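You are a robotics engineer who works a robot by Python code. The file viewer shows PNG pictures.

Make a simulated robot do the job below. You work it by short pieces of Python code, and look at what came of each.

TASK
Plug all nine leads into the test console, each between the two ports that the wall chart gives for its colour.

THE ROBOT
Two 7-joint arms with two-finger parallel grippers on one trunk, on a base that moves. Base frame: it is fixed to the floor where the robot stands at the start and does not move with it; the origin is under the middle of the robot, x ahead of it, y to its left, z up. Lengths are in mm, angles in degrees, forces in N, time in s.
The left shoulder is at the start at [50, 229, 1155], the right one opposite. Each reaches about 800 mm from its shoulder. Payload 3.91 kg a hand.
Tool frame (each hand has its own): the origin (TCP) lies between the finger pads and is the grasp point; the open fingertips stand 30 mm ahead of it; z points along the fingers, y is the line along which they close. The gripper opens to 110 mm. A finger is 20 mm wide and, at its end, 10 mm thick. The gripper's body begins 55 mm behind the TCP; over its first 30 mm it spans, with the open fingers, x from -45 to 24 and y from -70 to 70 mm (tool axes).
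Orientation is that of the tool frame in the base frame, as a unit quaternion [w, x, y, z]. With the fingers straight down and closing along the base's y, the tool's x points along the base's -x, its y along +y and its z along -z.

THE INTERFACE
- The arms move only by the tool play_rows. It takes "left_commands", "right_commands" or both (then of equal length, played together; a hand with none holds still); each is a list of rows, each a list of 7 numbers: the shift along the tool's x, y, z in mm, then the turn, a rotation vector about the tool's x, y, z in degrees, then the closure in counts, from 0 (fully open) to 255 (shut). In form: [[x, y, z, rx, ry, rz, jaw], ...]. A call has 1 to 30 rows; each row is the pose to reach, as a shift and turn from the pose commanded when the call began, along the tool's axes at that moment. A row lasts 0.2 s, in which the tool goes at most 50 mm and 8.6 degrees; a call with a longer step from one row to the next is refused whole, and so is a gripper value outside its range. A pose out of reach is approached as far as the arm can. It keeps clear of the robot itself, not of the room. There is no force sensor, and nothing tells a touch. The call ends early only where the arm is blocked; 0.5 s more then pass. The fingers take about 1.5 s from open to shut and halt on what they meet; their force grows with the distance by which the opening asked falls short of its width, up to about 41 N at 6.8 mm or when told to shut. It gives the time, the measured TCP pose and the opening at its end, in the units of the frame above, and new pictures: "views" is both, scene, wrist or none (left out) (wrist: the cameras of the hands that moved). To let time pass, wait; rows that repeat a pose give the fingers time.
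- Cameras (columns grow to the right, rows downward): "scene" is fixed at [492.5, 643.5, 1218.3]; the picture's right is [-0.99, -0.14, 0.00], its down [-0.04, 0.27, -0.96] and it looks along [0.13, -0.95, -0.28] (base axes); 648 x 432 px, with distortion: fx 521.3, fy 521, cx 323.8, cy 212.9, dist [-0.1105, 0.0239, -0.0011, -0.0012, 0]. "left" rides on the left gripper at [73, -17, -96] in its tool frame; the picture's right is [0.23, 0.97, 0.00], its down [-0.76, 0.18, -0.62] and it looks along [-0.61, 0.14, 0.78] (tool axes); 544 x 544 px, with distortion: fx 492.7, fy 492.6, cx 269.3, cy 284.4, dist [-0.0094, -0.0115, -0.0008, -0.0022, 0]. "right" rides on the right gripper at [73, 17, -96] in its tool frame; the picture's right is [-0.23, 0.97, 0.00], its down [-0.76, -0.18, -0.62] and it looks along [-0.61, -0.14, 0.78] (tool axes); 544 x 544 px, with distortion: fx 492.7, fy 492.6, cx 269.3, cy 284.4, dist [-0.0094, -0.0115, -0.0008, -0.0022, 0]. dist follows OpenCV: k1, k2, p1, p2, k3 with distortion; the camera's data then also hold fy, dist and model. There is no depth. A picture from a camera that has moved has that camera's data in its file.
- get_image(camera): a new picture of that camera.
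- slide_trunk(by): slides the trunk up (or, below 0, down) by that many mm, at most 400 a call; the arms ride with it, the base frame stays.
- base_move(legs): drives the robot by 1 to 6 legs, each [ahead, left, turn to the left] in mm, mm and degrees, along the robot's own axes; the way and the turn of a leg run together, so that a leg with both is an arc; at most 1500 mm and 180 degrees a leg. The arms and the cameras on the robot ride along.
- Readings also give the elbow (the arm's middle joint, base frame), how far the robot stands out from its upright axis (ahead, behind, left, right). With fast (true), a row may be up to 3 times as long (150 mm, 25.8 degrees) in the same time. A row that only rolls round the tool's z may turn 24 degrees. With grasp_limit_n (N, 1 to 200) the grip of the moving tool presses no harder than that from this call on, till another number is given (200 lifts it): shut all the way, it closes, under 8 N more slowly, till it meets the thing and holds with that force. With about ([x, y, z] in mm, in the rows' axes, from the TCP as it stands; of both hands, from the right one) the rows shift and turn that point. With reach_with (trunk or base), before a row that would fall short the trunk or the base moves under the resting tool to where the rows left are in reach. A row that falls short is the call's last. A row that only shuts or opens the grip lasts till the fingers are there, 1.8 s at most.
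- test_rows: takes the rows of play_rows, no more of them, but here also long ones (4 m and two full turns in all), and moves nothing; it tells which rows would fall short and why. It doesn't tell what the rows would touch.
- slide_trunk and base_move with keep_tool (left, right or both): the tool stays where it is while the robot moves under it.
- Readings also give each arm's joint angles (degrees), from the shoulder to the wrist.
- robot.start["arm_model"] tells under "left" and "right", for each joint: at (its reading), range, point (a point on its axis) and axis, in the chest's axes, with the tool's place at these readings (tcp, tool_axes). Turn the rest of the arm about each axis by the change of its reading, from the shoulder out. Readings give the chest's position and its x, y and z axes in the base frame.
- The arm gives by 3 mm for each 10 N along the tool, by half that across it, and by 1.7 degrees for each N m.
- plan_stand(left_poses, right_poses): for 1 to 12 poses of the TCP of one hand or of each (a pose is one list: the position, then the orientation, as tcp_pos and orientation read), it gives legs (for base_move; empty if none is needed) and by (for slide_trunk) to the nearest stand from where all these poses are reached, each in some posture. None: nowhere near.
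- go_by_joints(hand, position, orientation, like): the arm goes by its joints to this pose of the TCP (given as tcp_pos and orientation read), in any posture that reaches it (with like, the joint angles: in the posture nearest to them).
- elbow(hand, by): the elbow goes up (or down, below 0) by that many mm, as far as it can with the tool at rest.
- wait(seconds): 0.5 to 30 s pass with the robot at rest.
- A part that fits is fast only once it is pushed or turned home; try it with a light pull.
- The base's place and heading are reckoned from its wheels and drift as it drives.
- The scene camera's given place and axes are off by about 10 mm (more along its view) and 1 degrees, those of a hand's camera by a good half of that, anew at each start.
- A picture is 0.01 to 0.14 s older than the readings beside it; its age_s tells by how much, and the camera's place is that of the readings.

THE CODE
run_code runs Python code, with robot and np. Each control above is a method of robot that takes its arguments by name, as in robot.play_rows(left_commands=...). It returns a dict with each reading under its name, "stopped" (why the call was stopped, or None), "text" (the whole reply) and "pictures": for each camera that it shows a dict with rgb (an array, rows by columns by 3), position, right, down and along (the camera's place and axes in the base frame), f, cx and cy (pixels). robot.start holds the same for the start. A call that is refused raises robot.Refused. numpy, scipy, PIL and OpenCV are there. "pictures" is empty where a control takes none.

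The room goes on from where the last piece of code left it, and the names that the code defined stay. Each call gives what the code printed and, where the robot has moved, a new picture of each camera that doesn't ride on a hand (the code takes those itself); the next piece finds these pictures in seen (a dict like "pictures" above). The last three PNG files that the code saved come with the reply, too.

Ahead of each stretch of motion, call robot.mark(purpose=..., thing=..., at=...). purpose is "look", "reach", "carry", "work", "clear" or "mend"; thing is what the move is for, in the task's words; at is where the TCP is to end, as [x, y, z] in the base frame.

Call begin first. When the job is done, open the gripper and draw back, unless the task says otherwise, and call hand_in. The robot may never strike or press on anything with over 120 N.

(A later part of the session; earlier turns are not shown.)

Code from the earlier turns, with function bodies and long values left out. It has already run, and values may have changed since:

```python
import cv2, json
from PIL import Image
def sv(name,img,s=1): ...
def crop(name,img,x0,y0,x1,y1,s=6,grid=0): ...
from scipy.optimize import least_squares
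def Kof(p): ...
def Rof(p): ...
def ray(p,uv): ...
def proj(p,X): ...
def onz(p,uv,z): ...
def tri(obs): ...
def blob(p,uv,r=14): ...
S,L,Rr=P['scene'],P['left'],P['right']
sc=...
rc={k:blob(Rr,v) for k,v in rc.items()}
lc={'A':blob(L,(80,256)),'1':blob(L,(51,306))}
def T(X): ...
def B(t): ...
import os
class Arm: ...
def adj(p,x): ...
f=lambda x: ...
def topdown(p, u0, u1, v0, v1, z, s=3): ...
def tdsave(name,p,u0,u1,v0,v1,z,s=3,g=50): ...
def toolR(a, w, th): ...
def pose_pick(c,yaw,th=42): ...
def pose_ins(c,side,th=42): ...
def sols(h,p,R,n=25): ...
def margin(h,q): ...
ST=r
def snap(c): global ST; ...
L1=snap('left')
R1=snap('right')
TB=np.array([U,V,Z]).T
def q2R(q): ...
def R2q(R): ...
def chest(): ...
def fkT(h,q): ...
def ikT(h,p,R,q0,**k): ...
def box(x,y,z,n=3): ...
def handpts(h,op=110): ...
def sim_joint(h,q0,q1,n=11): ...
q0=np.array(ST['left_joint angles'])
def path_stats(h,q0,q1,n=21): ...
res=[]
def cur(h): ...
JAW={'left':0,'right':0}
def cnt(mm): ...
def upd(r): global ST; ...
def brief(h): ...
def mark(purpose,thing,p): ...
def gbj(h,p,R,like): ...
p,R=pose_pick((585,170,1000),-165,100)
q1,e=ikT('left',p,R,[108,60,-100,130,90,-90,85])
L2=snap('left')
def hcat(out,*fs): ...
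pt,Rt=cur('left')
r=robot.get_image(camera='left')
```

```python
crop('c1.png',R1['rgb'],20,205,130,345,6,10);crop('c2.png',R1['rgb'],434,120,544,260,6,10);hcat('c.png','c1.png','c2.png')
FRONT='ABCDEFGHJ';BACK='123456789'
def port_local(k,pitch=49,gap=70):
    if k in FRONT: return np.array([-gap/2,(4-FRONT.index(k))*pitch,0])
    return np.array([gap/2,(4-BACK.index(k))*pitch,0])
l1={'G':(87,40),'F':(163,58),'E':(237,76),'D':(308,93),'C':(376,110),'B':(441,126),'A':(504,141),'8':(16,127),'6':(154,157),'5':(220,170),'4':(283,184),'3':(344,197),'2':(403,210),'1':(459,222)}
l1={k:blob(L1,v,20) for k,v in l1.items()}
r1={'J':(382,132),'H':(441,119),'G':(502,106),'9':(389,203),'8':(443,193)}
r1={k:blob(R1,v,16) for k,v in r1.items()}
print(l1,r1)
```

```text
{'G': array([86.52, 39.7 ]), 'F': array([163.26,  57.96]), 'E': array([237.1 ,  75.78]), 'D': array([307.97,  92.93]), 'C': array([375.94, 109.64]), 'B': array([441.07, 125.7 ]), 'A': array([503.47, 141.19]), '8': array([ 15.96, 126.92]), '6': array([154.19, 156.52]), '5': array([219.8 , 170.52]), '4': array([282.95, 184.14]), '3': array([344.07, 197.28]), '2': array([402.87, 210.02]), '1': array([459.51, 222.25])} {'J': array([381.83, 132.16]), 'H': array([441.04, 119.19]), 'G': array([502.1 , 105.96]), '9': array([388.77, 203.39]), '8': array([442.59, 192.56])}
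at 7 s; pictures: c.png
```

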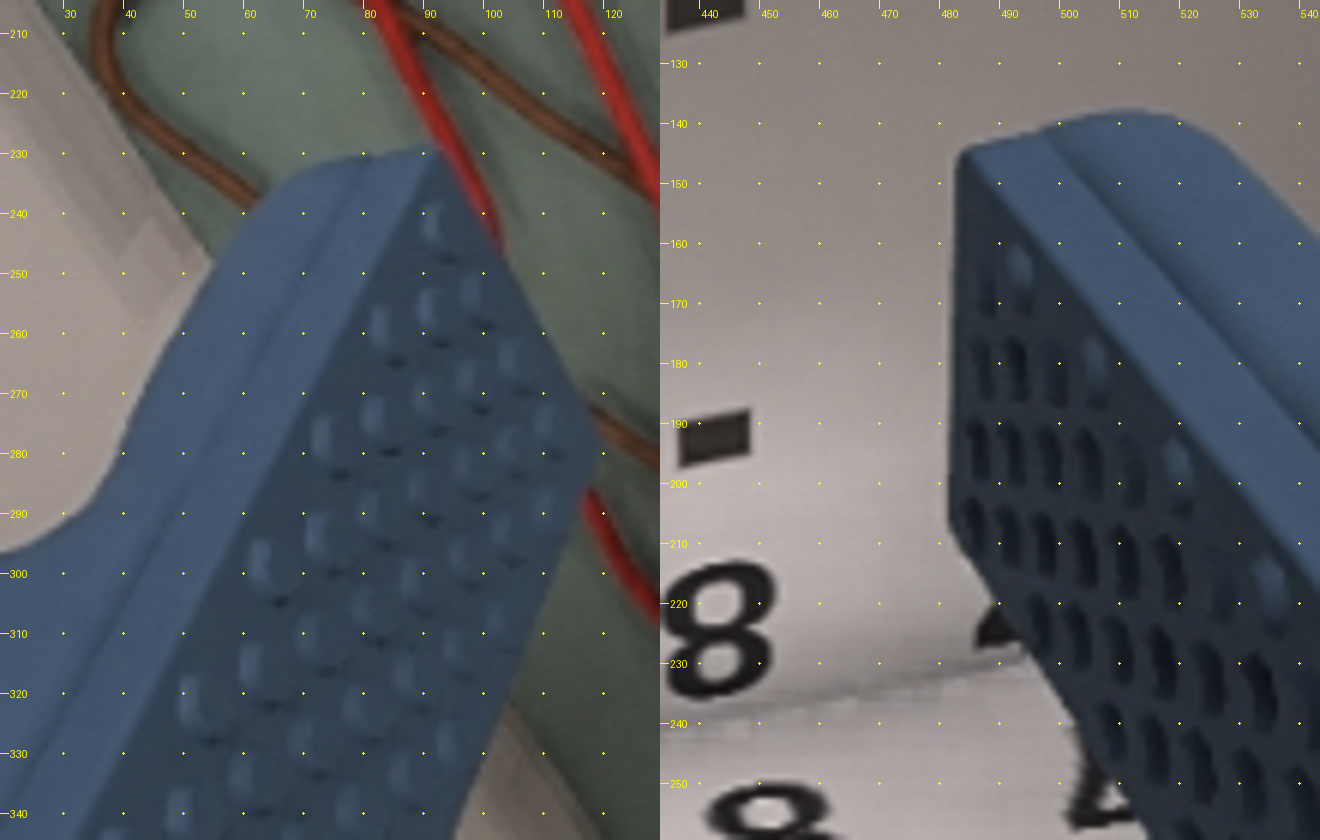

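```python
def orth(M): u,_,vt=np.linalg.svd(M); return u@vt
def rv(x): return cv2.Rodrigues(np.radians(np.array(x,float)))[0]
def lg(R): return np.degrees(cv2.Rodrigues(R)[0].ravel())
NOM={'left':(np.array([72.6,-16.6,-96.3]),orth(np.array([[0.2275,-0.762,-0.6065],[0.9738,0.178,0.1415],[0,-0.6227,0.7825]]))),
     'right':(np.array([72.6,16.6,-96.3]),orth(np.array([[-0.2275,-0.762,-0.6065],[0.9738,-0.178,-0.1415],[0,-0.6227,0.7825]])))}
L['cam']='left';Rr['cam']='right';L['st']=Rr['st']={k:v for k,v in robot.start.items() if k not in('pictures','text','arm_model')}
def toolpose(im):
    h=im['cam'];t,Rn=NOM[h]
    Ra=TB.T@Rof(im)@Rn.T; pa=TB.T@im['position']-Ra@t
    Rb=TB.T@q2R(im['st'][h+'_orientation']); pb=TB.T@np.array(im['st'][h+'_tcp_pos'])
    return (pa+pb)/2,orth(Ra+Rb)
def pj(im,pc,Rc,X):
    c=(np.atleast_2d(X)-pc)@Rc
    x=c[:,0]/c[:,2];y=c[:,1]/c[:,2];r2=x*x+y*y;k1,k2,p1,p2,k3=im['dist'];fr=1+k1*r2+k2*r2*r2
    return np.c_[(x*fr+2*p1*x*y+p2*(r2+2*x*x))*im['f']+im['cx'],(y*fr+p1*(r2+2*y*y)+2*p2*x*y)*im['fy']+im['cy']]
def camtool(h,x): t,Rn=NOM[h]; return t+x[:3],Rn@rv(x[3:])
FING={'left':[((10,-55.1,30),(87.3,144.5)),((-10,-55.1,30),(87.3,208)),((10,55.1,30),(476.5,226.5)),((-10,55.1,30),(448,277.5))],
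      'right':[((10,-55.1,30),(92.7,228)),((-10,-55.1,30),(120.3,278.5)),((10,55.1,30),(482.7,144.3)),((-10,55.1,30),(481.3,208))]}
OBS=[dict(im=L,stand=0,ports=lc),dict(im=Rr,stand=0,ports=rc),dict(im=L1,stand=1,ports=l1),dict(im=R1,stand=1,ports=r1),dict(im=L2,stand=1,ports={})]
cs=[(1,1,1),(1,-1,1),(-1,-1,1),(-1,1,1)]
PL=[(4,0,cs+[(1,1,-1),(-1,1,-1)],[(346.5,79.5),(362,95),(331,123.3),(314.7,107.7),(343.8,64.2),(313.7,92.3)]),
    (4,1,cs+[(1,1,-1),(-1,1,-1)],[(406.3,94.7),(420.8,110.3),(387.3,136.8),(372.4,121.7),(402,78.5),(369.8,105)]),
    (0,0,cs+[(1,1,-1),(-1,1,-1)],[(265.3,283),(274.3,291.5),(256.7,303.3),(247.3,294.3),(265.5,271.5),(247.5,283.5)]),
    (0,1,cs+[(1,1,-1),(-1,1,-1)],[(298.7,292.5),(307.3,301),(289,312),(280.2,303.3),(298.5,281.3),(280.2,292)]),
    (4,2,cs+[(1,-1,-1),(-1,-1,-1)],[(142.8,77),(167.2,81.3),(165.3,119.5),(141.8,114.7),(173.3,66.5),(171.3,103)]),
    (4,3,cs+[(1,-1,-1)],[(191.3,82.3),(216,84.7),(216.5,125),(193,123.3),(220,72.7)]),
    (0,2,cs,[(149,272),(163,275.3),(159.2,294.3),(145,290.7)]),(0,3,cs,[(177,276.7),(191.3,278.7),(189.2,299.3),(175.3,298.2)])]
TIPO=[(4,1,[(0,1,1),(0,-1,1),(1,1,1),(1,-1,1),(1,1,-1)],[(410.5,95),(417.5,102.7),(424.5,84),(431,91.7),(420,74.5)]),
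      (4,0,[(0,1,1),(0,-1,1),(1,1,1),(1,-1,1),(1,1,-1)],[(351,80),(358.5,88),(364.3,68),(371.5,75.5),(362.5,59)]),
      (4,2,[(0,1,1),(0,-1,1),(1,1,1),(1,-1,1),(1,-1,-1)],[(151.5,73.3),(163.2,75.3),(151.7,56),(163.5,58.3),(166.7,51.5)])]
def Rz(d): return rv([0,0,d])
def unpack(x):
    return dict(xL=x[:6],xR=x[6:12],st=x[12:18].reshape(2,3),cz=x[18],pitch=x[19],gap=x[20],zt=x[21],dims=x[22:26],tip=x[26:30],pl=x[30:42].reshape(4,3),nz=x[42:].reshape(-1,6))
def resid(x):
    d=unpack(x);out=[];cams=[]
    for i,o in enumerate(OBS):
        h=o['im']['cam'];p,R=o['tp'];p=p+d['nz'][i,:3];R=rv(d['nz'][i,3:])@R
        t,Rc=camtool(h,d['xL'] if h=='left' else d['xR'])
        s=d['st'][o['stand']];Q=Rz(s[2]).T
        pc=Q@(p+R@t-np.array([s[0],s[1],d['cz']]));RC=Q@R@Rc;cams.append((pc,RC))
        if o['ports']: out.append((pj(o['im'],pc,RC,np.array([port_local(k,d['pitch'],d['gap']) for k in o['ports']]))-np.array(list(o['ports'].values()))).ravel()/0.2)
    for i,j,c,uv in PL:
        w=d['dims'][2] if j<2 else d['dims'][3]
        X=(np.array(c)*np.array([d['dims'][0],d['dims'][1],w])/2)@Rz(d['pl'][j,2]).T+np.array([*d['pl'][j,:2],d['zt']+w/2])
        out.append((pj(OBS[i]['im'],*cams[i],X)-uv).ravel()/0.6)
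    for i,j,c,uv in TIPO:
        w=d['dims'][2] if j<2 else d['dims'][3];tw=d['tip'][2] if j<2 else d['tip'][3]
        X=(np.array(c)*np.array([d['tip'][0],d['tip'][1]/2,tw/2])+[d['dims'][0]/2,0,0])@Rz(d['pl'][j,2]).T+np.array([*d['pl'][j,:2],d['zt']+w/2])
        out.append((pj(OBS[i]['im'],*cams[i],X)-uv).ravel()/0.8)
    for h,xx in(('left',d['xL']),('right',d['xR'])):
        out.append((pj(L,*camtool(h,xx),np.array([f[0] for f in FING[h]]))-np.array([f[1] for f in FING[h]])).ravel()/1.5)
        out.append(xx/np.array([5,5,5,.6,.6,.6]))
    out.append((d['nz']/np.array([.4,.4,.4,.08,.08,.08])).ravel())
    return np.concatenate(out)
for o in OBS:o['tp']=toolpose(o['im'])
x0=np.r_[np.zeros(12),668,-136,0,668,-136,0,877,49,70,-50,24,14,22,19,10,7,14,10,-67,360,165,-76,392,165,-20,270,-165,-28,295,-160,np.zeros(6*len(OBS))]
r=least_squares(resid,x0);d=unpack(r.x);print(d,np.sqrt(np.mean(r.fun**2)))
sd=unpack(np.sqrt(np.diag(np.linalg.inv(r.jac.T@r.jac))));print({k:v for k,v in sd.items() if k!='nz'})
print(np.round(r.fun,1))
```

```text
{'xL': array([-2.71, -2.94,  3.48,  0.22, -0.5 ,  0.05]), 'xR': array([ 0.42, -2.83,  4.17, -0.44, -0.47,  0.17]), 'st': array([[ 674.2 , -142.37,   -0.18],
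       [ 674.55, -147.33,   -0.63]]), 'cz': np.float64(872.7694803524873), 'pitch': np.float64(49.1252857897867), 'gap': np.float64(70.19111698821266), 'zt': np.float64(-55.155905442330415), 'dims': array([24.  , 13.88, 18.81, 18.61]), 'tip': array([ 9.78,  6.49, 11.48,  8.32]), 'pl': array([[ -64.37,  363.1 ,  165.27],
       [ -73.71,  397.25,  164.54],
       [ -14.18,  270.25, -163.35],
       [ -24.76,  296.91, -156.03]]), 'nz': array([[-0.13, -0.  , -0.04, -0.01,  0.03, -0.01],
       [ 0.13,  0.  ,  0.17,  0.03, -0.03, -0.02],
       [ 0.06,  0.08,  0.06, -0.  , -0.02,  0.02],
       [-0.1 , -0.03, -0.21, -0.03,  0.03,  0.01],
       [ 0.04, -0.04,  0.02,  0.  ,  0.  , -0.  ]])} 0.6059527730634332
{'xL': array([0.42, 0.37, 0.47, 0.14, 0.11, 0.1 ]), 'xR': array([0.38, 0.4 , 0.48, 0.13, 0.12, 0.11]), 'st': array([[1.03, 0.74, 0.14],
       [0.84, 0.42, 0.12]]), 'cz': np.float64(0.9372768569216234), 'pitch': np.float64(0.10463724300243672), 'gap': np.float64(0.18706127656645694), 'zt': np.float64(2.3065171023150937), 'dims': array([0.22, 0.17, 0.37, 0.46]), 'tip': array([0.19, 0.26, 0.68, 0.92]), 'pl': array([[1.53, 1.02, 0.47],
       [1.49, 1.24, 0.49],
       [1.82, 0.55, 0.45],
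       [1.76, 0.66, 0.6 ]])}
[ 0.4 -0.4 -0.4  0.3  0.2  0.1 -0.3  0.1 -0.1 -0.1 -0.1  0.2 -0.3  0.2 -0.4  0.2  0.4  0.1  0.5  0.4 -0.  -0.1  0.  -0.2 -0.1 -0.2  0.2 -0.3  0.  -0.1 -0.1
  0.   0.6  0.2 -0.3 -0.3 -0.2 -0.  -0.1 -0.2 -0.1  0.  -0.2 -0.  -0.1  0.4 -0.1 -0.1 -0.  -0.1 -0.2 -0.2 -0.1  0.3 -0.  -0.4  0.1  0.   0.8  0.1  0.2  0.2
  0.1  0.  -0.2  0.2  0.2 -0.2  0.  -0.  -0.7 -0.   0.5 -0.3 -0.   0.4 -0.2 -1.2  1.   1.  -0.4  0.1 -0.3  0.5  0.9 -0.7  0.5  0.1  0.9 -1.   0.4  0.2 -0.7
 -0.2  0.2 -0.   0.3  0.2 -0.5  1.2  0.1 -0.3  0.3 -0.4 -0.6 -0.4 -0.2  1.1  0.2 -0.2  0.7 -0.2  0.6 -0.2  0.2 -0.6 -0.4 -0.2  0.2  1.1 -0.3 -0.8 -0.2  0.5
 -0.4 -1.9  0.6 -0.2  0.7 -0.1  0.6 -0.1  0.2 -0.1 -0.1  1.6  0.1  2.2  0.2  2.  -0.1 -0.8  0.4 -1.4 -0.4 -2.8  0.1  0.2  0.5  0.7 -0.6 -0.8 -0.  -0.5  0.
  2.2 -0.1  2.5 -0.3 -1.1 -0.1 -2.7 -1.   0.5 -1.5  0.4 -0.  -0.5  0.  -0.3  1.4 -0.3 -0.9  0.4 -0.8  0.2 -0.3 -0.2  0.1  0.6 -0.3 -0.3 -0.4 -0.2 -0.6  0.3
 -0.2  0.1 -0.1  0.4 -0.6  0.9  0.2 -0.8  0.2  0.8  0.2 -0.6 -0.9  0.8 -0.5 -0.6  0.7  0.4 -0.8  0.1 -0.3 -0.6  0.5  0.5  0.2 -0.5 -0.2  0.7  0.1 -0.6  0.8
 -0.7 -0.8  0.3 -0.3 -0.  -0.1 -0.1  0.3 -0.1  0.3  0.   0.4  0.4 -0.4 -0.2  0.2  0.2  0.2 -0.1 -0.3  0.2 -0.3 -0.1 -0.5 -0.4  0.4  0.1  0.1 -0.1  0.1  0.
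  0.  -0.1]
at 7 s; pictures: none, as the robot has not moved
```

```python
CAL={'left':d['xL'].copy(),'right':d['xR'].copy()}
STAND=np.array([d['st'][1,0],d['st'][1,1],d['cz'],d['st'][1,2]]); PITCH,GAP,ZT=d['pitch'],d['gap'],d['zt']; BA0=d
def T2W(p,R=None,S=None):
    S=STAND if S is None else S; Q=Rz(S[3]).T; pw=(np.asarray(p,float)-S[:3])@Q.T
    return pw if R is None else (pw,Q@R)
def W2T(p,R=None):
    Q=Rz(STAND[3]); pt=np.asarray(p,float)@Q.T+STAND[:3]
    return pt if R is None else (pt,Q@R)
def port(k): return port_local(k,PITCH,GAP)
def setcam(im,S=None):
    p,R=T2W(*toolpose(im),S=S); im['tool']=(p,R); t,Rc=camtool(im['cam'],CAL[im['cam']]); im['pc']=p+R@t; im['Rc']=R@Rc; return im
def pw(im,X): return pj(im,im['pc'],im['Rc'],np.asarray(X,float))
def rayw(im,uv):
    n=cv2.undistortPoints(np.array([[uv]],float),Kof(im),np.array(im['dist'],float)).reshape(2); dd=im['Rc']@np.array([n[0],n[1],1.]); return dd/np.linalg.norm(dd)
def onzw(im,uv,z): dd=rayw(im,uv); return im['pc']+dd*(z-im['pc'][2])/dd[2]
def triw(obs):
    A=np.zeros((3,3));b=np.zeros(3)
    for p,uv in obs:
        dd=rayw(p,uv);M=np.eye(3)-np.outer(dd,dd);A+=M;b+=M@p['pc']
    X=np.linalg.solve(A,b); return X,[float(np.round(np.linalg.norm(pw(p,X)[0]-uv),1)) for p,uv in obs]
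S0=np.array([d['st'][0,0],d['st'][0,1],d['cz'],d['st'][0,2]])
setcam(L,S0);setcam(Rr,S0)
for im in(L1,R1,L2):setcam(im)
print('console top corner',onzw(L,(150,229),0),'bottom',onzw(L,(161,196),ZT),'right',onzw(R1,(326,71),0),onzw(R1,(322,51),ZT))
print('table BL',onzw(L2,(360,383),ZT),'back',onzw(L2,(45,287),ZT),'BR',onzw(R1,(137,369),ZT),'right',onzw(R1,(0,162),ZT),'FL',onzw(L,(453,313),ZT),'front',onzw(R1,(0,125),ZT))
# scene camera in W
obj=[port(k) for k in sc]+[onzw(L,(150,229),0),onzw(L,(161,196),ZT),onzw(L2,(360,383),ZT),onzw(R1,(326,71),0)]
img=[sc[k] for k in sc]+[(335,278),(335,305.5),(40,353),(429,205.5)]
for j,uv in((0,(274,321)),(1,(265,332.5))):
    obj.append(np.array([-12,-7,9.4])@Rz(d['pl'][j,2]).T+[*d['pl'][j,:2],ZT+9.4]);img.append(uv)
p0,R0=T2W(TB.T@S['position'],TB.T@Rof(S),S0)
f=lambda x: np.r_[(pj(S,p0+x[:3],R0@rv(x[3:]),np.array(obj))-np.array(img)).ravel()*2,x[:3]/15,x[3:]/1.5]
r=least_squares(f,np.zeros(6),loss='soft_l1');print(r.x,np.round(r.fun/2,1))
SC=(p0+r.x[:3],R0@rv(r.x[3:]))
def scn(im=None):
    im=dict(im if im is not None else robot.get_image(camera='scene')['pictures']['scene']); im['pc'],im['Rc']=SC; im['cam']='scene'; return im
S3=scn(S)
def vplane(im,a,b):
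    n=np.cross(rayw(im,a),rayw(im,b)); return n/np.linalg.norm(n)
# room corner: vertical line seen in both cameras
def hor(im,uv): dd=rayw(im,uv)[:2]; return im['pc'][:2],dd/np.linalg.norm(dd)
for uvR in[(134,385),(118,432)]:
    a,da=hor(S3,(358.5,120));b,db=hor(R1,uvR); t=np.linalg.solve(np.c_[da,-db],b-a); print('room corner',a+t[0]*da)
print('back plate top',triw([(S3,(358.5,178)),(R1,(361,287))]),'purple loop',triw([(S3,(146,290.5)),(L2,(190,335))]))
print('scene table FR',onzw(S3,(465,198),ZT))
```

```text
console top corner [-92.9  234.73   0.  ] bottom [-92.98 233.77 -55.16] right [ -94.26 -234.32    0.  ] [ -95.27 -232.86  -55.16]
table BL [202.48 572.76 -55.16] back [218.21 240.12 -55.16] BR [ 254.09 -553.26  -55.16] right [ -67.13 -564.63  -55.16] FL [-148.06  557.75  -55.16] front [-101.1  -543.22  -55.16]
[ -1.36   1.98 -11.38  -0.27   0.47   0.63] [ 0.   0.1  0.1  0.2 -0.1  0.1 -0.   0.1 -0.   0.1 -0.   0.2 -0.1  0.2 -0.3  0.2 -0.3  0.3  0.5 -0.5  0.6 -0.4  0.4 -0.3  0.3 -0.4  0.3 -0.3  0.3 -0.3  0.1
 -0.2 -0.  -0.2 -0.3 -0.3 -0.1 -2.6  0.3  0.4  0.3 -0.3 -1.   0.9 -6.4  2.9 -5.9  3.1 -0.   0.1 -0.4 -0.1  0.2  0.2]
room corner [ 236.79 -539.87]
room corner [ 239.56 -545.69]
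back plate top (array([  89.53, -235.33,   49.56]), [0.4, 1.0]) purple loop (array([195.67, 373.22, -36.95]), [1.1, 2.0])
scene table FR [-101.62 -564.82  -55.16]
at 7 s; pictures: none, as the robot has not moved
```

```python
from scipy.ndimage import map_coordinates,gaussian_filter
from PIL import ImageDraw
DIM={'s':[24,14,19,10,6.5,9.0],'m':[24,14,19,10,6.5,13],'l':[24,14,22,10,6.5,17]}
CLS=dict(red='s',white='s',purple='s',blue='m',yellow='m',orange='m',black='l',brown='l',green='l')
# plug frame: x = axis to tip, y = thickness, z = wide ; origin = body centre
def pboxes(D): return [(np.array([-D[0]/2,-D[1]/2,-D[2]/2]),np.array([D[0]/2,D[1]/2,D[2]/2])),(np.array([D[0]/2,-D[4]/2,-D[5]/2]),np.array([D[0]/2+D[3],D[4]/2,D[5]/2]))]
def hit(o,X,lo,hi,eps=0.15):
    dd=o-X; dd=np.where(np.abs(dd)<1e-9,1e-9,dd)
    t1=(lo+eps-X)/dd;t2=(hi-eps-X)/dd
    tn=np.minimum(t1,t2).max(1);tf=np.maximum(t1,t2).min(1)
    return (tf>np.maximum(tn,0))&(tn<1)
def fingerboxes(op,m=0.7):
    out=[]
    for s in(1,-1):
        for (x,t,z0,z1) in((10,10,2,30),(11.5,16,-60,2)):
            y=sorted([s*(op/2),s*(op/2+t+m)]); out.append((np.array([-x-m,y[0],z0]),np.array([x+m,y[1],z1+m])))
    out.append((np.array([-25,-75,-100.]),np.array([25,75,-54.])))
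    return out
def edge_samples(D,n=7):
    # returns (box, unit coords, direction, faces)
    out=[]
    for b in(0,1):
        for ax in range(3):
            o=[i for i in range(3) if i!=ax]
            for s0 in(0,1):
                for s1 in(0,1):
                    lo,hi=pboxes(D)[b]; m=max(3,int((hi-lo)[ax]/1.3))
                    for t in np.linspace(0.15,0.85,m):
                        c=np.zeros(3);c[ax]=t;c[o[0]]=s0;c[o[1]]=s1; out.append((b,*c,ax,o[0],s0,o[1],s1))
    return np.array(out)
def sample_pts(E,D):
    bx=pboxes(D);lo=np.array([bx[0][0],bx[1][0]])[E[:,0].astype(int)];hi=np.array([bx[0][1],bx[1][1]])[E[:,0].astype(int)]
    return lo+(hi-lo)*E[:,1:4]
def visible(im,c,R,D,E,op=None):
    X=sample_pts(E,D); o=(im['pc']-c)@R; v=o-X; v/=np.linalg.norm(v,axis=1)[:,None]; i=np.arange(len(E))
    f0=v[i,E[:,5].astype(int)]*(2*E[:,6]-1);f1=v[i,E[:,7].astype(int)]*(2*E[:,8]-1)
    ok=(f0>0)|(f1>0); sil=(f0>0)^(f1>0)
    ok&=~((~sil)&(np.minimum(f0,f1)<0.12))
    root=(E[:,0]==1)&(E[:,1]==0)
    ok&=~(root&(o[0]<D[0]/2))
    for lo,hi in pboxes(D): ok&=~hit(o,X,lo,hi)
    ok&=~hit(o,X,np.array([-D[0]/2-9,-3.6,-3.6]),np.array([-D[0]/2,3.6,3.6]))
    if op is not None and 'tool' in im:
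        p,Rt=im['tool']; Xt=(c+X@R.T-p)@Rt; ot=(im['pc']-p)@Rt
        for lo,hi in fingerboxes(op): ok&=~hit(ot,Xt,lo,hi)
    return ok,sil
def feat(im):
    if 'F' not in im:
        a=np.sqrt(im['rgb'].astype(np.float32)/255+0.01); m=a.mean(2,keepdims=True)
        im['F']=gaussian_filter(np.concatenate([m*1.0,(a-m)*1.3],2),(0.7,0.7,0))
    return im['F']
def search(im,uv,nrm,rg):
    F=feat(im); ts=np.arange(-rg-1,rg+1.01,0.25); tg=np.c_[-nrm[:,1],nrm[:,0]]
    v=0
    for k in(-1,0,1):
        Pn=(uv+k*tg)[:,None,:]+ts[None,:,None]*nrm[:,None,:]
        v=v+np.stack([map_coordinates(F[...,c],[Pn[...,1],Pn[...,0]],order=1,mode='nearest') for c in range(4)],-1)/3
    g=np.linalg.norm(v[:,4:]-v[:,:-4],axis=2); tt=ts[2:-2]
    g=gaussian_filter(g,(0,1.5)); gw=g*np.exp(-0.5*(tt/(rg*1.1))**2)
    pk=np.zeros_like(g,bool); pk[:,1:-1]=(g[:,1:-1]>=g[:,:-2])&(g[:,1:-1]>g[:,2:])
    k=np.clip((gw*pk).argmax(1),1,len(tt)-2); i=np.arange(len(k))
    a,b,c=g[i,k-1],g[i,k],g[i,k+1]; off=np.clip(0.5*(a-c)/np.minimum(a-2*b+c,-1e-9),-1,1)
    return tt[k]+0.25*off,b*pk[i,k]
def fit_edges(ims,model,x0,sig,ranges=(6,4,3,2,2),ops=None,masks=None):
    # model(x,im)->(c,R,D)
    x=np.array(x0,float);x0=x.copy();sig=np.array(sig,float);E=edge_samples(model(x,ims[0])[2])
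    for rg in ranges:
        data=[]
        for n,im in enumerate(ims):
            c,R,D=model(x,im); op=ops[n] if ops is not None else (im['st'][im['cam']+'_opening'] if im['cam']!='scene' else None)
            ok,sil=visible(im,c,R,D,E,op); Ek=E[ok]; X=sample_pts(Ek,D); uv=pw(im,c+X@R.T)
            tg=pw(im,c+(X+np.eye(3)[Ek[:,4].astype(int)]*0.5)@R.T)-uv; ln=np.linalg.norm(tg,axis=1); tg/=ln[:,None]; nr=np.c_[-tg[:,1],tg[:,0]]
            t,g=search(im,uv,nr,rg)
            H,W=im['rgb'].shape[:2]
            w=np.clip(g/0.04,0,1)*(g>0.008)*np.clip(ln*2*1.3/2,0,1)**.5*((uv>3)&(uv<[W-4,H-4])).all(1)
            data.append((im,Ek,uv+nr*t[:,None],nr,w))
        def f(x):
            out=[]
            for im,Ek,q,nr,w in data:
                c,R,D=model(x,im); e=((pw(im,c+sample_pts(Ek,D)@R.T)-q)*nr).sum(1)
                s=max(0.5,rg/4); out.append(w*np.sign(e)*np.sqrt(np.log1p((e/s)**2)*s*s+1e-12)/0.9)
            return np.concatenate(out+[(x-x0)/sig])
        r=least_squares(f,x,x_scale=np.minimum(sig,1),max_nfev=15); x=r.x
    for im,Ek,q,nr,w in data: im['dbg']=(q,w)
    return x,np.sqrt(np.diag(np.linalg.inv(r.jac.T@r.jac))),np.sqrt(np.mean(r.fun**2))
def draw(name,im,plugs,s=8,pad=18,pts=None,op=None,dbg=True,win=None):
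    allp=[]
    for c,R,D in plugs:
        E=edge_samples(D); ok,_=visible(im,c,R,D,E,op if op is not None else (im['st'][im['cam']+'_opening'] if im['cam']!='scene' else None)); allp.append(pw(im,c+sample_pts(E[ok],D)@R.T))
    a=np.vstack(allp+([pts] if pts is not None else [])); H,W=im['rgb'].shape[:2]
    x0,y0=np.maximum(a.min(0)-pad,0).astype(int);x1,y1=np.minimum(a.max(0)+pad,[W,H]).astype(int)
    if win: x0,y0,x1,y1=win
    s=max(1,min(s,int(900/max(x1-x0,y1-y0))))
    rgb=im['rgb'].astype(float); g=min(2.5,230/max(40,np.percentile(rgb[y0:y1,x0:x1],99.5)))
    crop(name,np.clip(rgb*g,0,255),x0,y0,x1,y1,s,20); I=Image.open(name);dd=ImageDraw.Draw(I)
    for q in np.vstack(allp) if allp else []:
        X,Y=(q-[x0,y0]+0.5)*s; dd.ellipse([X-1.3,Y-1.3,X+1.3,Y+1.3],fill=(0,255,255))
    if pts is not None:
        for q in pts: X,Y=(q-[x0,y0]+0.5)*s; dd.ellipse([X-1.5,Y-1.5,X+1.5,Y+1.5],fill=(255,0,0))
    I.save(name)
def plugR(yaw,pitch=0,roll=0): return Rz(yaw)@rv([0,pitch,0])@rv([roll,0,0])
for j,k in enumerate('mmss'):
    def model(x,im): return x[:3],plugR(*x[3:6]),x[6:12]
    x0=np.r_[d['pl'][j,:2],ZT+9.5,d['pl'][j,2],0,0,DIM[k]]
    x,s,e=fit_edges([L2,L],model,x0,[3,3,3,5,5,5,.5,.5,2,1,1,2],ranges=(3,2,2,1.5))
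    print(x,e);print('   ',s)
    if j in(0,2): draw('ab'[j//2]+'.png',L2,[model(x,L2)],10)
```

```text
[-65.4  362.18 -42.74 165.1    3.14   0.26  23.98  13.75  18.56   9.63   6.37  12.92] 0.26417137852435396
    [0.36 0.28 0.81 0.66 1.09 1.24 0.21 0.19 0.93 0.21 0.26 0.95]
[-74.72 396.03 -42.88 165.17   1.13   0.66  24.01  13.48  18.06   9.58   6.4   12.72] 0.2538554151444436
    [0.33 0.38 0.8  0.82 1.04 1.44 0.2  0.24 0.82 0.22 0.32 0.97]
[ -14.59  270.33  -44.67 -163.82    0.92   -0.13   23.98   13.81   18.65   10.02    6.55    7.41] 0.22461016979926665
    [0.48 0.07 0.81 0.45 1.45 0.92 0.36 0.22 0.9  0.26 0.24 0.7 ]
[ -25.19  297.03  -43.78 -155.72    7.24   -0.14   23.93   13.82   18.95   10.18    6.43    8.45] 0.23632611548560026
    [0.53 0.13 0.98 0.46 1.51 1.02 0.31 0.25 1.27 0.3  0.27 1.21]
at 7 s; pictures: a.png, b.png
```

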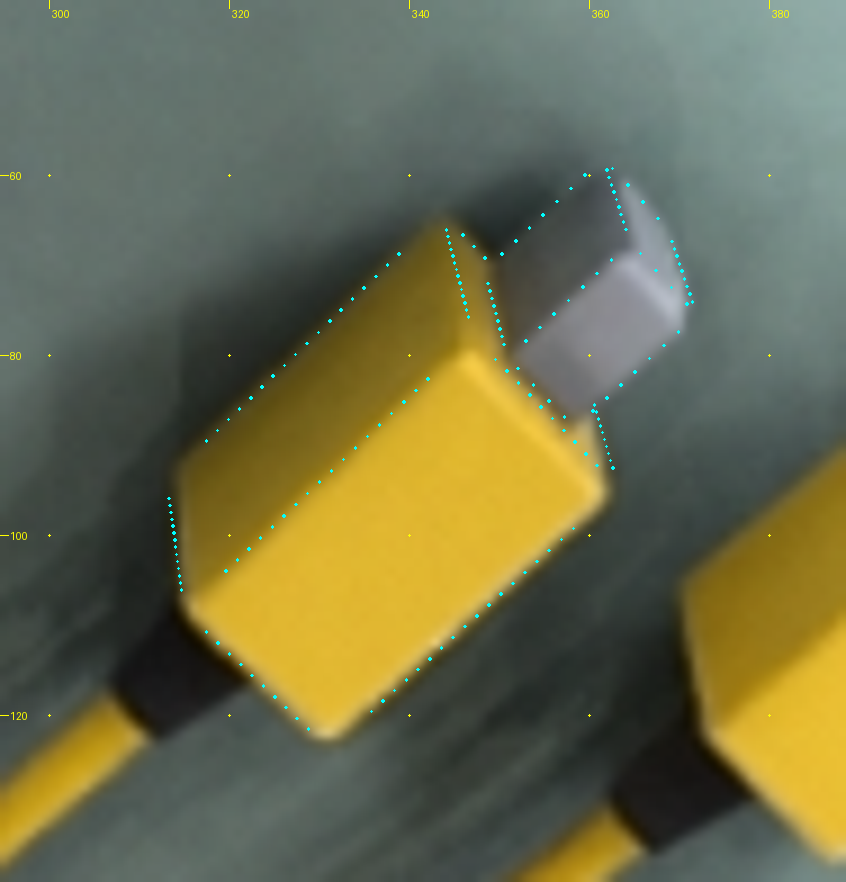

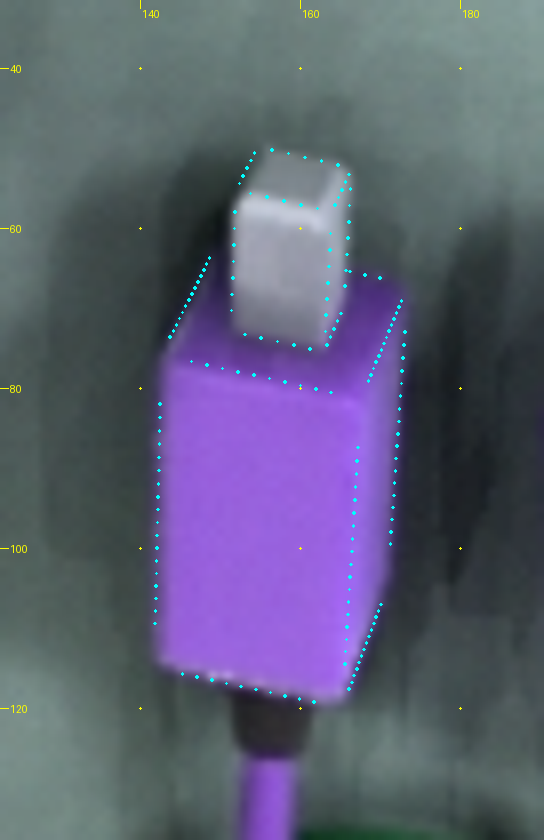

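```python
obj[-2]=np.array([-12,7,9.4])@Rz(d['pl'][0,2]).T+[*d['pl'][0,:2],-43.5];obj[-1]=np.array([-12,7,9.4])@Rz(d['pl'][1,2]).T+[*d['pl'][1,:2],-43.5]
obj.append(np.array([89.5,-235.3,49.6]));img.append((358.5,178))
r=least_squares(f,np.zeros(6),loss='soft_l1');print(r.x,np.round(r.fun/2,1)[-14:])
SC=(p0+r.x[:3],R0@rv(r.x[3:]))
def wire(name,im,boxes,p,R,win,s=8):
    crop(name,np.clip(im['rgb']*1.7,0,255),*win,s,20);I=Image.open(name);dd=ImageDraw.Draw(I)
    for lo,hi in boxes:
        C=np.array([[(lo,hi)[(i>>k)&1][k] for k in range(3)] for i in range(8)],float);uv=(pw(im,p+C@R.T)-win[:2]+0.5)*s
        for i in range(8):
            for k in range(3):
                if not (i>>k)&1: dd.line([*uv[i],*uv[i|1<<k]],fill=(255,255,0))
    I.save(name)
S4=scn()
bx=[((-24,-50,-100),(24,50,-55)),((-10,55,2),(10,65,30)),((-10,-65,2),(10,-55,30))]
wire('a.png',S4,bx,*L2['tool'],(265,120,365,245),7)
wire('b.png',scn(S),bx,*L['tool'],(405,20,505,170),6)
hcat('c.png','a.png','b.png')
```

```text
[-1.1  -1.46 -3.34 -0.73  0.39  0.35] [-0.7  0.9 -0.1 -0.4  0.9 -0.4  0.6 -0.4 -0.  -0.  -0.1 -0.2  0.1  0.1]
at 7 s; pictures: c.png
```

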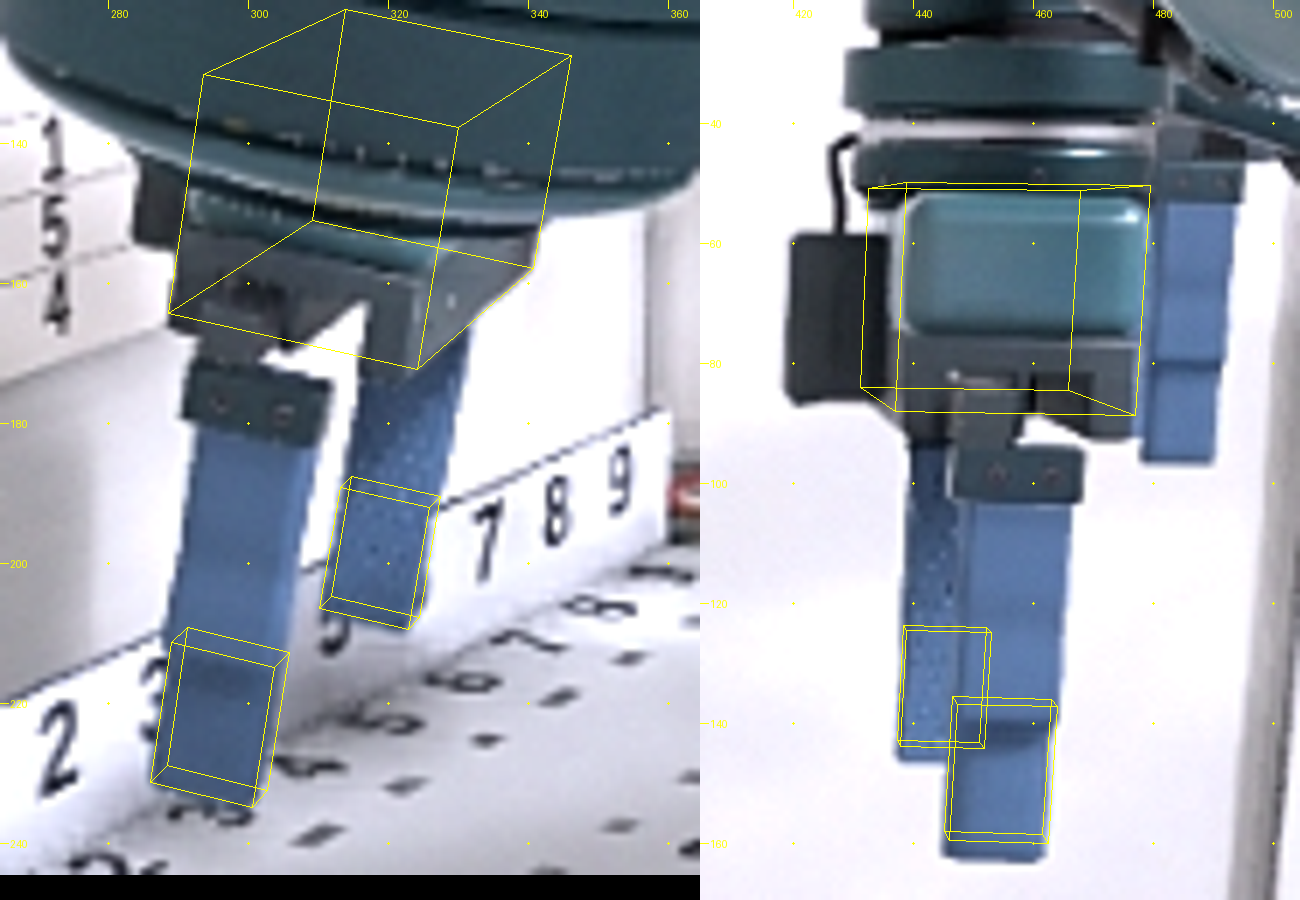

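```python
ZT=-53.8
def surf(lo,hi,st=5):
    lo=np.array(lo,float);hi=np.array(hi,float);g=[np.linspace(lo[i],hi[i],max(2,int(np.ceil((hi[i]-lo[i])/st))+1)) for i in range(3)]
    Pn=np.stack(np.meshgrid(*g,indexing='ij'),-1).reshape(-1,3); return Pn[((Pn==lo)|(Pn==hi)).any(1)]
def handparts(h,op):
    s=-1 if h=='left' else 1; o={}
    o['tips']=np.vstack([surf((-10,op/2,5),(10,op/2+10,30),3),surf((-10,-op/2-10,5),(10,-op/2,30),3)])
    o['fing']=np.vstack([surf((-11,op/2,-55),(11,op/2+15,5)),surf((-11,-op/2-15,-55),(11,-op/2,5))])
    o['body']=np.vstack([surf((-24,-51,-102),(24,51,-54),8),surf((-45,-25,-95),(-24,25,-58),8)])
    t,Rn=NOM[h]; o['cam']=t+surf((-17,-17,-32),(17,17,2),8)@Rn.T
    a=np.linspace(0,2*np.pi,16,endpoint=False)
    o['wrist']=np.vstack([np.c_[r*np.cos(a),r*np.sin(a),np.full(16,z)] for z,r in((-105,36),(-135,36),(-160,45),(-190,52),(-220,42),(-240,15))])
    return o
def sdbox(X,lo,hi):
    q=np.abs(X-(np.array(lo)+hi)/2)-(np.array(hi)-lo)/2; return np.linalg.norm(np.maximum(q,0),axis=1)+np.minimum(q.max(1),0)
SEATED={}; LOOSE={}
def envd(X,skip=()):
    o={'table':X[:,2]-ZT,'console':sdbox(X,(-94,-235,ZT),(94,235,0)),'plate':sdbox(X,(85,-235,0),(92,235,50)),'wall':(227-0.046*X[:,1])-X[:,0]-6*((X[:,2]>80)&(np.abs(X[:,1])<230)),'rwall':X[:,1]+555+0.04*(200-X[:,0])}
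    for k in SEATED:
        if k not in skip: o['s'+k]=np.minimum(sdbox(X-port(k),(-7,-11,0),(7,11,25)),sdbox(X-port(k),(-3.5,-3.5,0),(3.5,3.5,34)))
    for k,(c,R,D) in LOOSE.items():
        if k not in skip: Y=(X-c)@R; o[k]=np.minimum(*[sdbox(Y,lo,hi) for lo,hi in pboxes(D)])
    return o
def clearance(h,poses,op,skip=(),lim=15,show=True):
    hp=handparts(h,op);best={}
    for i,(p,R) in enumerate(poses):
        for n,X in hp.items():
            for k,v in envd(p+X@R.T,skip).items():
                m=v.min()
                if m<best.get((n,k),(lim,))[0]: best[(n,k)]=(round(float(m),1),i)
    if show: print('clear',{a+'-'+b:v for (a,b),v in sorted(best.items(),key=lambda t:t[1])})
    return best
def slerp(R0,R1,t): return R0@rv(lg(R0.T@R1)*t)
def plan(p0,R0,wps,blend=25):
    # wps: (p,R,mm per row[,blend]); rounded corners, rows within the limits
    Ps=[np.array(p0,float)]+[np.array(w[0],float) for w in wps];Rs=[R0]+[w[1] for w in wps];sp=[w[2] for w in wps]
    def at(i,t): return Ps[i]+(Ps[i+1]-Ps[i])*t,slerp(Rs[i],Rs[i+1],t)
    ln=[max(np.linalg.norm(Ps[i+1]-Ps[i]),np.linalg.norm(lg(Rs[i].T@Rs[i+1]))*2,1e-6) for i in range(len(wps))]
    bl=[0]+[(w[3] if len(w)>3 else blend) for w in wps[:-1]]+[0];D=[]
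    for i in range(len(wps)):
        a=min(.5,bl[i]/ln[i]);b=1-min(.5,bl[i+1]/ln[i])
        D+=[(*at(i,t),sp[i]) for t in np.linspace(a,b,25)]
        if i+1<len(wps) and bl[i+1]>0:
            A=at(i,b);C=at(i+1,min(.5,bl[i+1]/ln[i+1]));M=(Ps[i+1],Rs[i+1])
            for t in np.linspace(0,1,14)[1:-1]:
                D.append(((1-t)**2*A[0]+2*t*(1-t)*M[0]+t*t*C[0],slerp(slerp(A[1],M[1],t),slerp(M[1],C[1],t),t),sp[i]*(1-t)+sp[i+1]*t))
    s=np.r_[0,np.cumsum([max(np.linalg.norm(b[0]-a[0])/b[2],np.linalg.norm(lg(a[1].T@b[1]))/8.2,1e-9) for a,b in zip(D[:-1],D[1:])])]
    n=max(1,int(np.ceil(s[-1]-1e-6)));out=[]
    for x in np.linspace(0,s[-1],n+1)[1:]:
        i=min(np.searchsorted(s,x,side='right')-1,len(D)-2);t=np.clip((x-s[i])/(s[i+1]-s[i]),0,1)
        out.append((D[i][0]+(D[i+1][0]-D[i][0])*t,slerp(D[i][1],D[i+1][1],t)))
    return out
POSE={'left':L2['tool'],'right':R1['tool']}
def torows(h,poses,jaw=None,ref=None):
    p0,R0=ref or POSE[h]; j=[JAW[h]]*len(poses) if jaw is None else ([jaw]*len(poses) if np.isscalar(jaw) else jaw)
    return [[*map(float,R0.T@(p-p0)),*map(float,lg(R0.T@R)),int(k)] for (p,R),k in zip(poses,j)]
def test(h,poses):
    if len(poses)>30: poses=[poses[int(round(i))] for i in np.linspace(0,len(poses)-1,30)]
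    r=robot.test_rows(**{h+'_commands':torows(h,poses)}); print('test:',r['text'][:600]); return r
def curW(h): return T2W(*cur(h))
def play(h,poses,jaw=None,quiet=False,**kw):
    j=[JAW[h]]*len(poses) if jaw is None else ([jaw]*len(poses) if np.isscalar(jaw) else list(jaw))
    nch=int(np.ceil(len(poses)/30))
    for idx in np.array_split(np.arange(len(poses)),nch):
        ps=[poses[i] for i in idx];js=[j[i] for i in idx]
        r=upd(robot.play_rows(**{h+'_commands':torows(h,ps,js)},**kw)); POSE[h]=ps[-1];JAW[h]=js[-1]
        if r['stopped']: print('STOPPED',r['text'][:700]); POSE[h]=curW(h); break
    p,R=curW(h)
    if not quiet: print(h,'at',np.round(p,1),'err',np.round(p-POSE[h][0],1),np.round(lg(R@POSE[h][1].T),1),'open',ST[h+'_opening'],'q',np.round(ST[h+'_joint angles']).astype(int),'elb',np.round(T2W(T(ST[h+'_elbow']))),'chz',ST['chest position'][2],'t',ST['time_s'])
    return r
def markW(purpose,thing,p): mark(purpose,thing,W2T(p))
def grasp_pose(c,R,th=42,fx=3.0,fz=0.7,dy=0):
    Rt=toolR(R[:,0],R[:,2],th); return c+R@np.array([fx,dy,fz])-30*Rt[:,2],Rt
def look(h): return setcam(snap(h))
LOOSE.update(P1=(np.array([-14.6,270.3,-44.3]),plugR(-163.8),DIM['s']),P2=(np.array([-25.2,297,-43.8]),plugR(-155.7),DIM['s']),Y1=(np.array([-65.4,362.2,-44]),plugR(165.1),DIM['m']),Y2=(np.array([-74.7,396,-44]),plugR(165.2),DIM['m']))
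g=grasp_pose(*LOOSE['P1'][:2],th=44)
pre=(g[0]+[0,0,42],g[1])
path=plan(*POSE['left'],[(pre[0]+[-8,0,35],slerp(POSE['left'][1],pre[1],.9),40),(*pre,20)])
print(len(path),g[0]);clearance('left',path+[g],18,skip=('P1',));test('left',path+[g]);
```

```text
8 [  3.24 275.48 -22.76]
clear {'tips-P2': (1.5, 8), 'tips-table': (3.0, 8), 'body-console': (6.3, 8), 'fing-P2': (9.1, 8), 'body-plate': (10.7, 8), 'tips-console': (14.3, 8), 'fing-console': (14.3, 8)}
test: every row is in reach
at 7 s; pictures: scene
```

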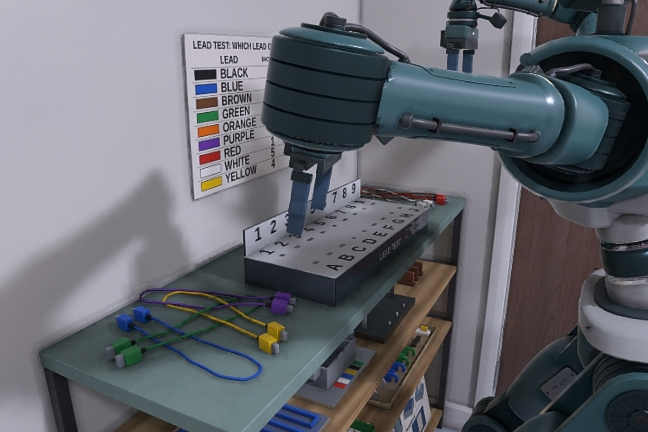

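```python
pre=(g[0]+[0,0,48],g[1])
path=plan(*POSE['left'],[(pre[0]+[-8,0,35],slerp(POSE['left'][1],pre[1],.9),30),(*pre,14)])
markW('reach','purple lead, first plug',g[0])
play('left',path,cnt(19))
L3=look('left'); sv('a.png',L3['rgb'],2)
def model(x,im): return x[:3],plugR(*x[3:6]),x[6:12]
out=[]
for k in('P1','P2'):
    c,R,D=LOOSE[k]; x0=np.r_[c,np.degrees(np.arctan2(R[1,0],R[0,0])),0,0,D]
    x,s,e=fit_edges([L3],model,x0,[3,3,2,5,5,3,.2,.2,.5,.3,.3,.5],ranges=(8,5,3,2,2));print(k,x,e,'\n  ',s)
    x2,s,e=fit_edges([L3,L2],model,x,[3,3,3,5,5,3,.5,.5,2,1,1,2],ranges=(4,3,2,2));print(k,x2,e,'\n  ',s)
    out.append(model(x,L3))
draw('b.png',L3,out)
```

```text
left at [  3.7 276.5  27.2] err [0.5 1.  2. ] [-0.1  0.2  0.1] open 19.9 q [  81   23  -98   47  122 -111   42] elb [-137.  414.  232.] chz 1156.4 t 8.8
P1 [ -16.62  269.97  -45.58 -163.75   -0.32    1.2    23.92   13.99   19.      9.9     6.42    8.96] 0.22379303224602654 
   [0.45 0.19 1.38 0.67 1.45 1.26 0.17 0.19 0.49 0.24 0.21 0.48]
P1 [ -15.76  270.32  -43.03 -163.83   -1.02   -0.42   24.33   13.62   18.36    9.89    6.46    7.37] 0.32263090479178436 
   [0.13 0.08 0.32 0.34 0.83 0.55 0.18 0.14 0.71 0.2  0.22 0.77]
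P2 [ -25.24  296.9   -43.8  -155.68    0.43   -0.16   24.     14.     19.     10.      6.5     9.  ] 0.11155581582100296 
   [2.82 1.17 2.   4.97 4.88 2.97 0.2  0.2  0.5  0.3  0.3  0.5 ]
P2 [ -25.55  296.98  -43.28 -155.94    6.43   -0.04   23.94   13.92   18.51   10.09    6.6     7.63] 0.30353834904424437 
   [1.11 0.19 2.08 0.51 1.61 1.09 0.35 0.27 1.37 0.31 0.3  1.24]
at 9 s; pictures: scene, a.png, b.png
```

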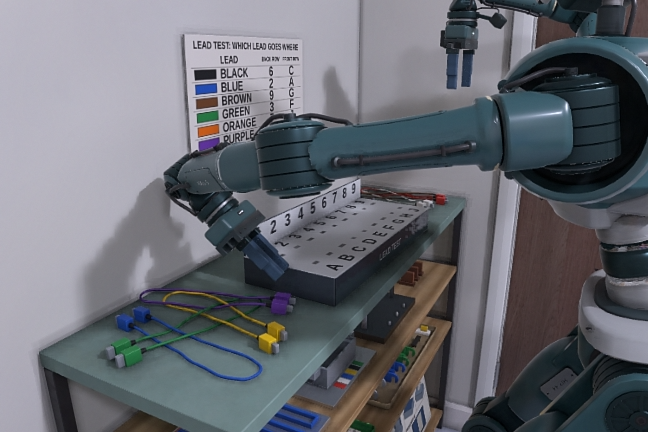

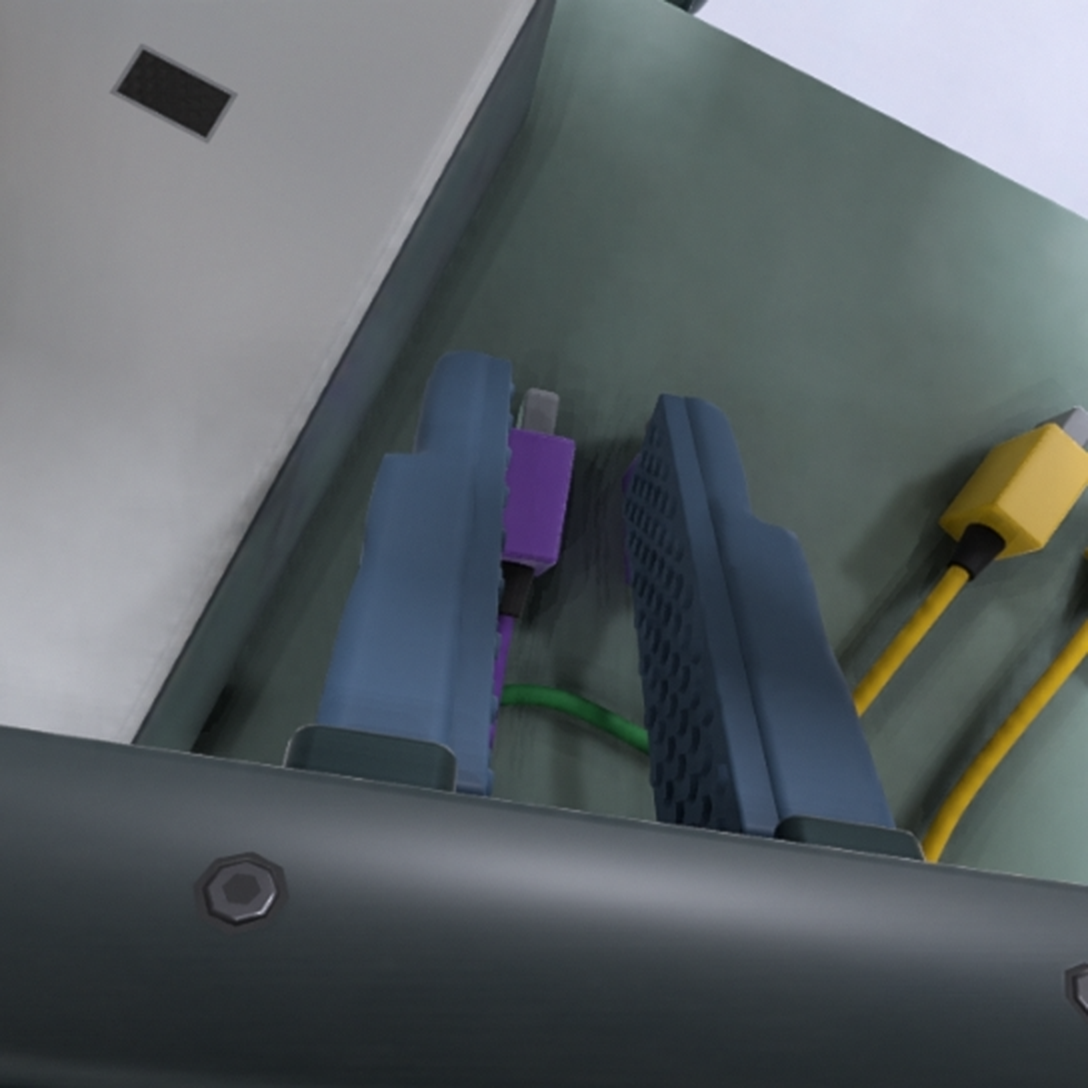

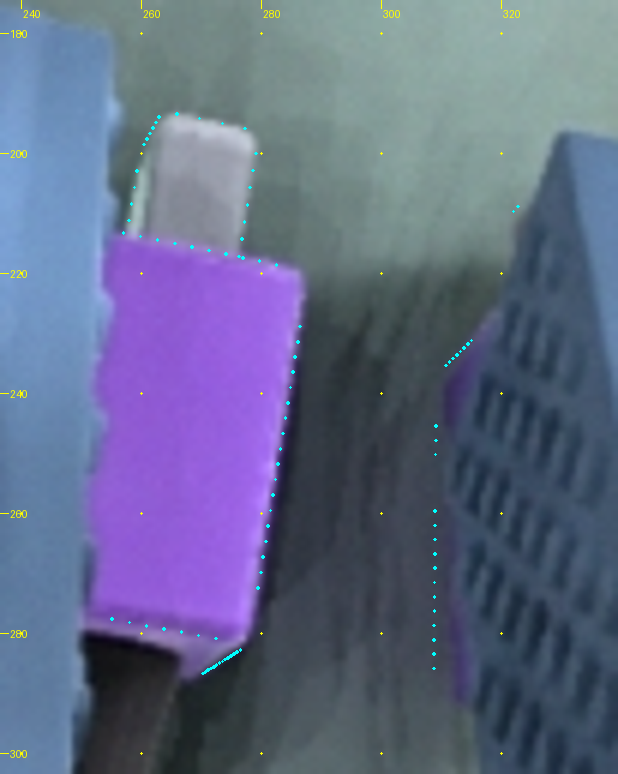

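```python
pt,Rt=L3['tool']
for X in [(10,-9.95,30),(10,9.95,30),(-10,9.95,30)]: print(pw(L3,pt+Rt@np.array(X)))
a3=blob(L3,(86,46),40);print(a3,onzw(L3,a3,0),port('A'))
LOOSE['P1']=(np.array([-15.9,270.2,-44.2]),plugR(-163.8),DIM['s'])
POSE['left']=L3['tool']
g=grasp_pose(*LOOSE['P1'][:2],th=44,dy=0.8)
path=plan(*POSE['left'],[(g[0]+[0,0,20],g[1],20,8),(*g,10)])
clearance('left',path,19.9,skip=('P1',));test('left',path)
play('left',path)
L4=look('left')
x,s,e=fit_edges([L4],model,np.r_[LOOSE['P1'][0],-163.8,0,0,DIM['s']],[3,3,2,5,5,3,.2,.2,.5,.3,.3,.5],ranges=(8,5,3,2,2));print(x,e,'\n  ',s)
draw('b.png',L4,[model(x,L4)],pad=50)
```

```text
[[257.73 179.06]]
[[327.93 193.91]]
[[308.54 251.9 ]]
[86.59 46.22] [-37.53 195.87   0.  ] [-35.1 196.5   0. ]
clear {'tips-P2': (0.9, 3), 'tips-table': (3.1, 3), 'body-console': (5.7, 3), 'fing-P2': (8.4, 3), 'body-plate': (10.2, 3), 'fing-console': (12.5, 2), 'tips-console': (12.5, 3)}
test: every row is in reach
left at [  0.8 273.6 -21.9] err [-1.4 -1.   0.8] [ 0.2 -0.3  0.1] open 19.9 q [  76   20  -98   42  118 -108   38] elb [-138.  402.  205.] chz 1156.3 t 10.0
[ -17.86  269.43  -45.87 -164.45    0.7     0.8    23.96   13.9    19.13   10.      6.25    8.96] 0.31248901067736 
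   [0.32 0.09 0.96 0.4  0.85 0.6  0.17 0.15 0.47 0.2  0.15 0.47]
at 10 s; pictures: scene, b.png
```

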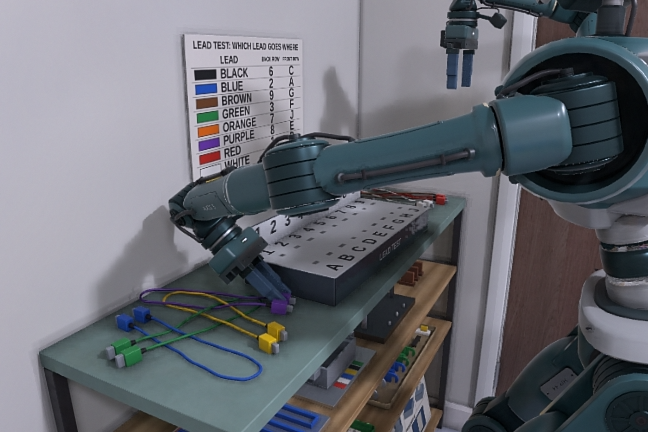

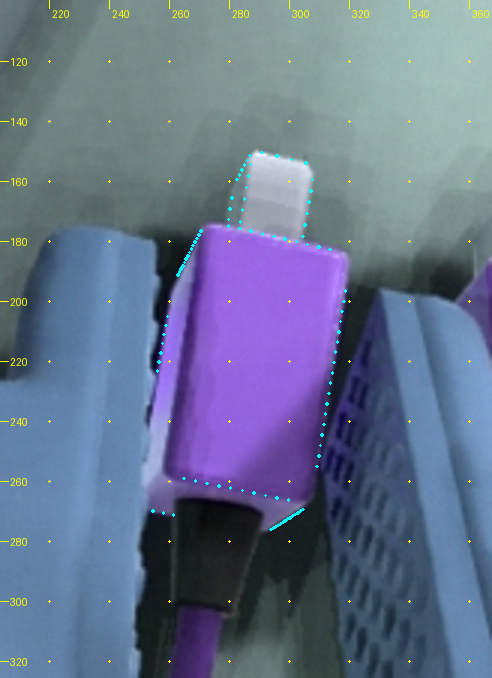

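```python
play('left',[POSE['left']],255)
L5=look('left')
def inhand(im,c0,R0,D,sig=(2,1.0,1.0,2,3,1.5),ranges=(8,5,3,2,2),free=False):
    # c0,R0 in tool frame; corrections along the plug's own axes
    p,Rt=im['tool']
    def m(x,im_): return p+Rt@(c0+R0@x[:3]),Rt@R0@rv(x[3:6]),(x[6:] if free else D)
    x,s,e=fit_edges([im],m,np.r_[np.zeros(6),D] if free else np.zeros(6),np.r_[sig,.2,.2,.7,.3,.3,.7] if free else sig,ranges=ranges)
    c,R=c0+R0@x[:3],R0@rv(x[3:6])
    print('inhand corr',x,'sd',s[:6],'rms %.2f'%e,'| centre',c,'tip',c+R[:,0]*22,'theta %.1f'%np.degrees(np.arctan2(R[0,0],R[2,0])))
    return c,R
def totool(im,c,R): p,Rt=im['tool']; return Rt.T@(c-p),Rt.T@R
c4,R4=totool(L4,*model(x,L4)[:2]); print(c4,lg(R4))
cn,Rn_=g[1].T@(LOOSE['P1'][0]-g[0]),g[1].T@LOOSE['P1'][1]; print('nominal',cn,lg(Rn_))
cn[1]=0
IH=inhand(L5,cn,Rn_,DIM['s'],sig=(3,2,2,2,3,2))
pt,Rt=L5['tool'];draw('b.png',L5,[(pt+Rt@IH[0],Rt@IH[1],DIM['s'])],pad=50)
```

```text
left at [  0.8 273.6 -21.9] err [-1.4 -1.   0.8] [ 0.2 -0.3  0.1] open 12.9 q [  76   20  -98   42  118 -108   38] elb [-138.  402.  205.] chz 1156.3 t 10.6
[-3.68  0.35 30.01] [-164.91   -1.62  -70.55]
nominal [-2.59  0.8  28.33] [165.69   0.    70.33]
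inhand corr [ 0.37 -0.15 -1.86  0.17 -0.11 -0.56] sd [0.33 0.32 0.84 1.25 0.82 0.81] rms 0.35 | centre [-3.67  0.15 29.88] tip [11.64  0.37 45.68] theta 44.1
at 11 s; pictures: scene, b.png
```

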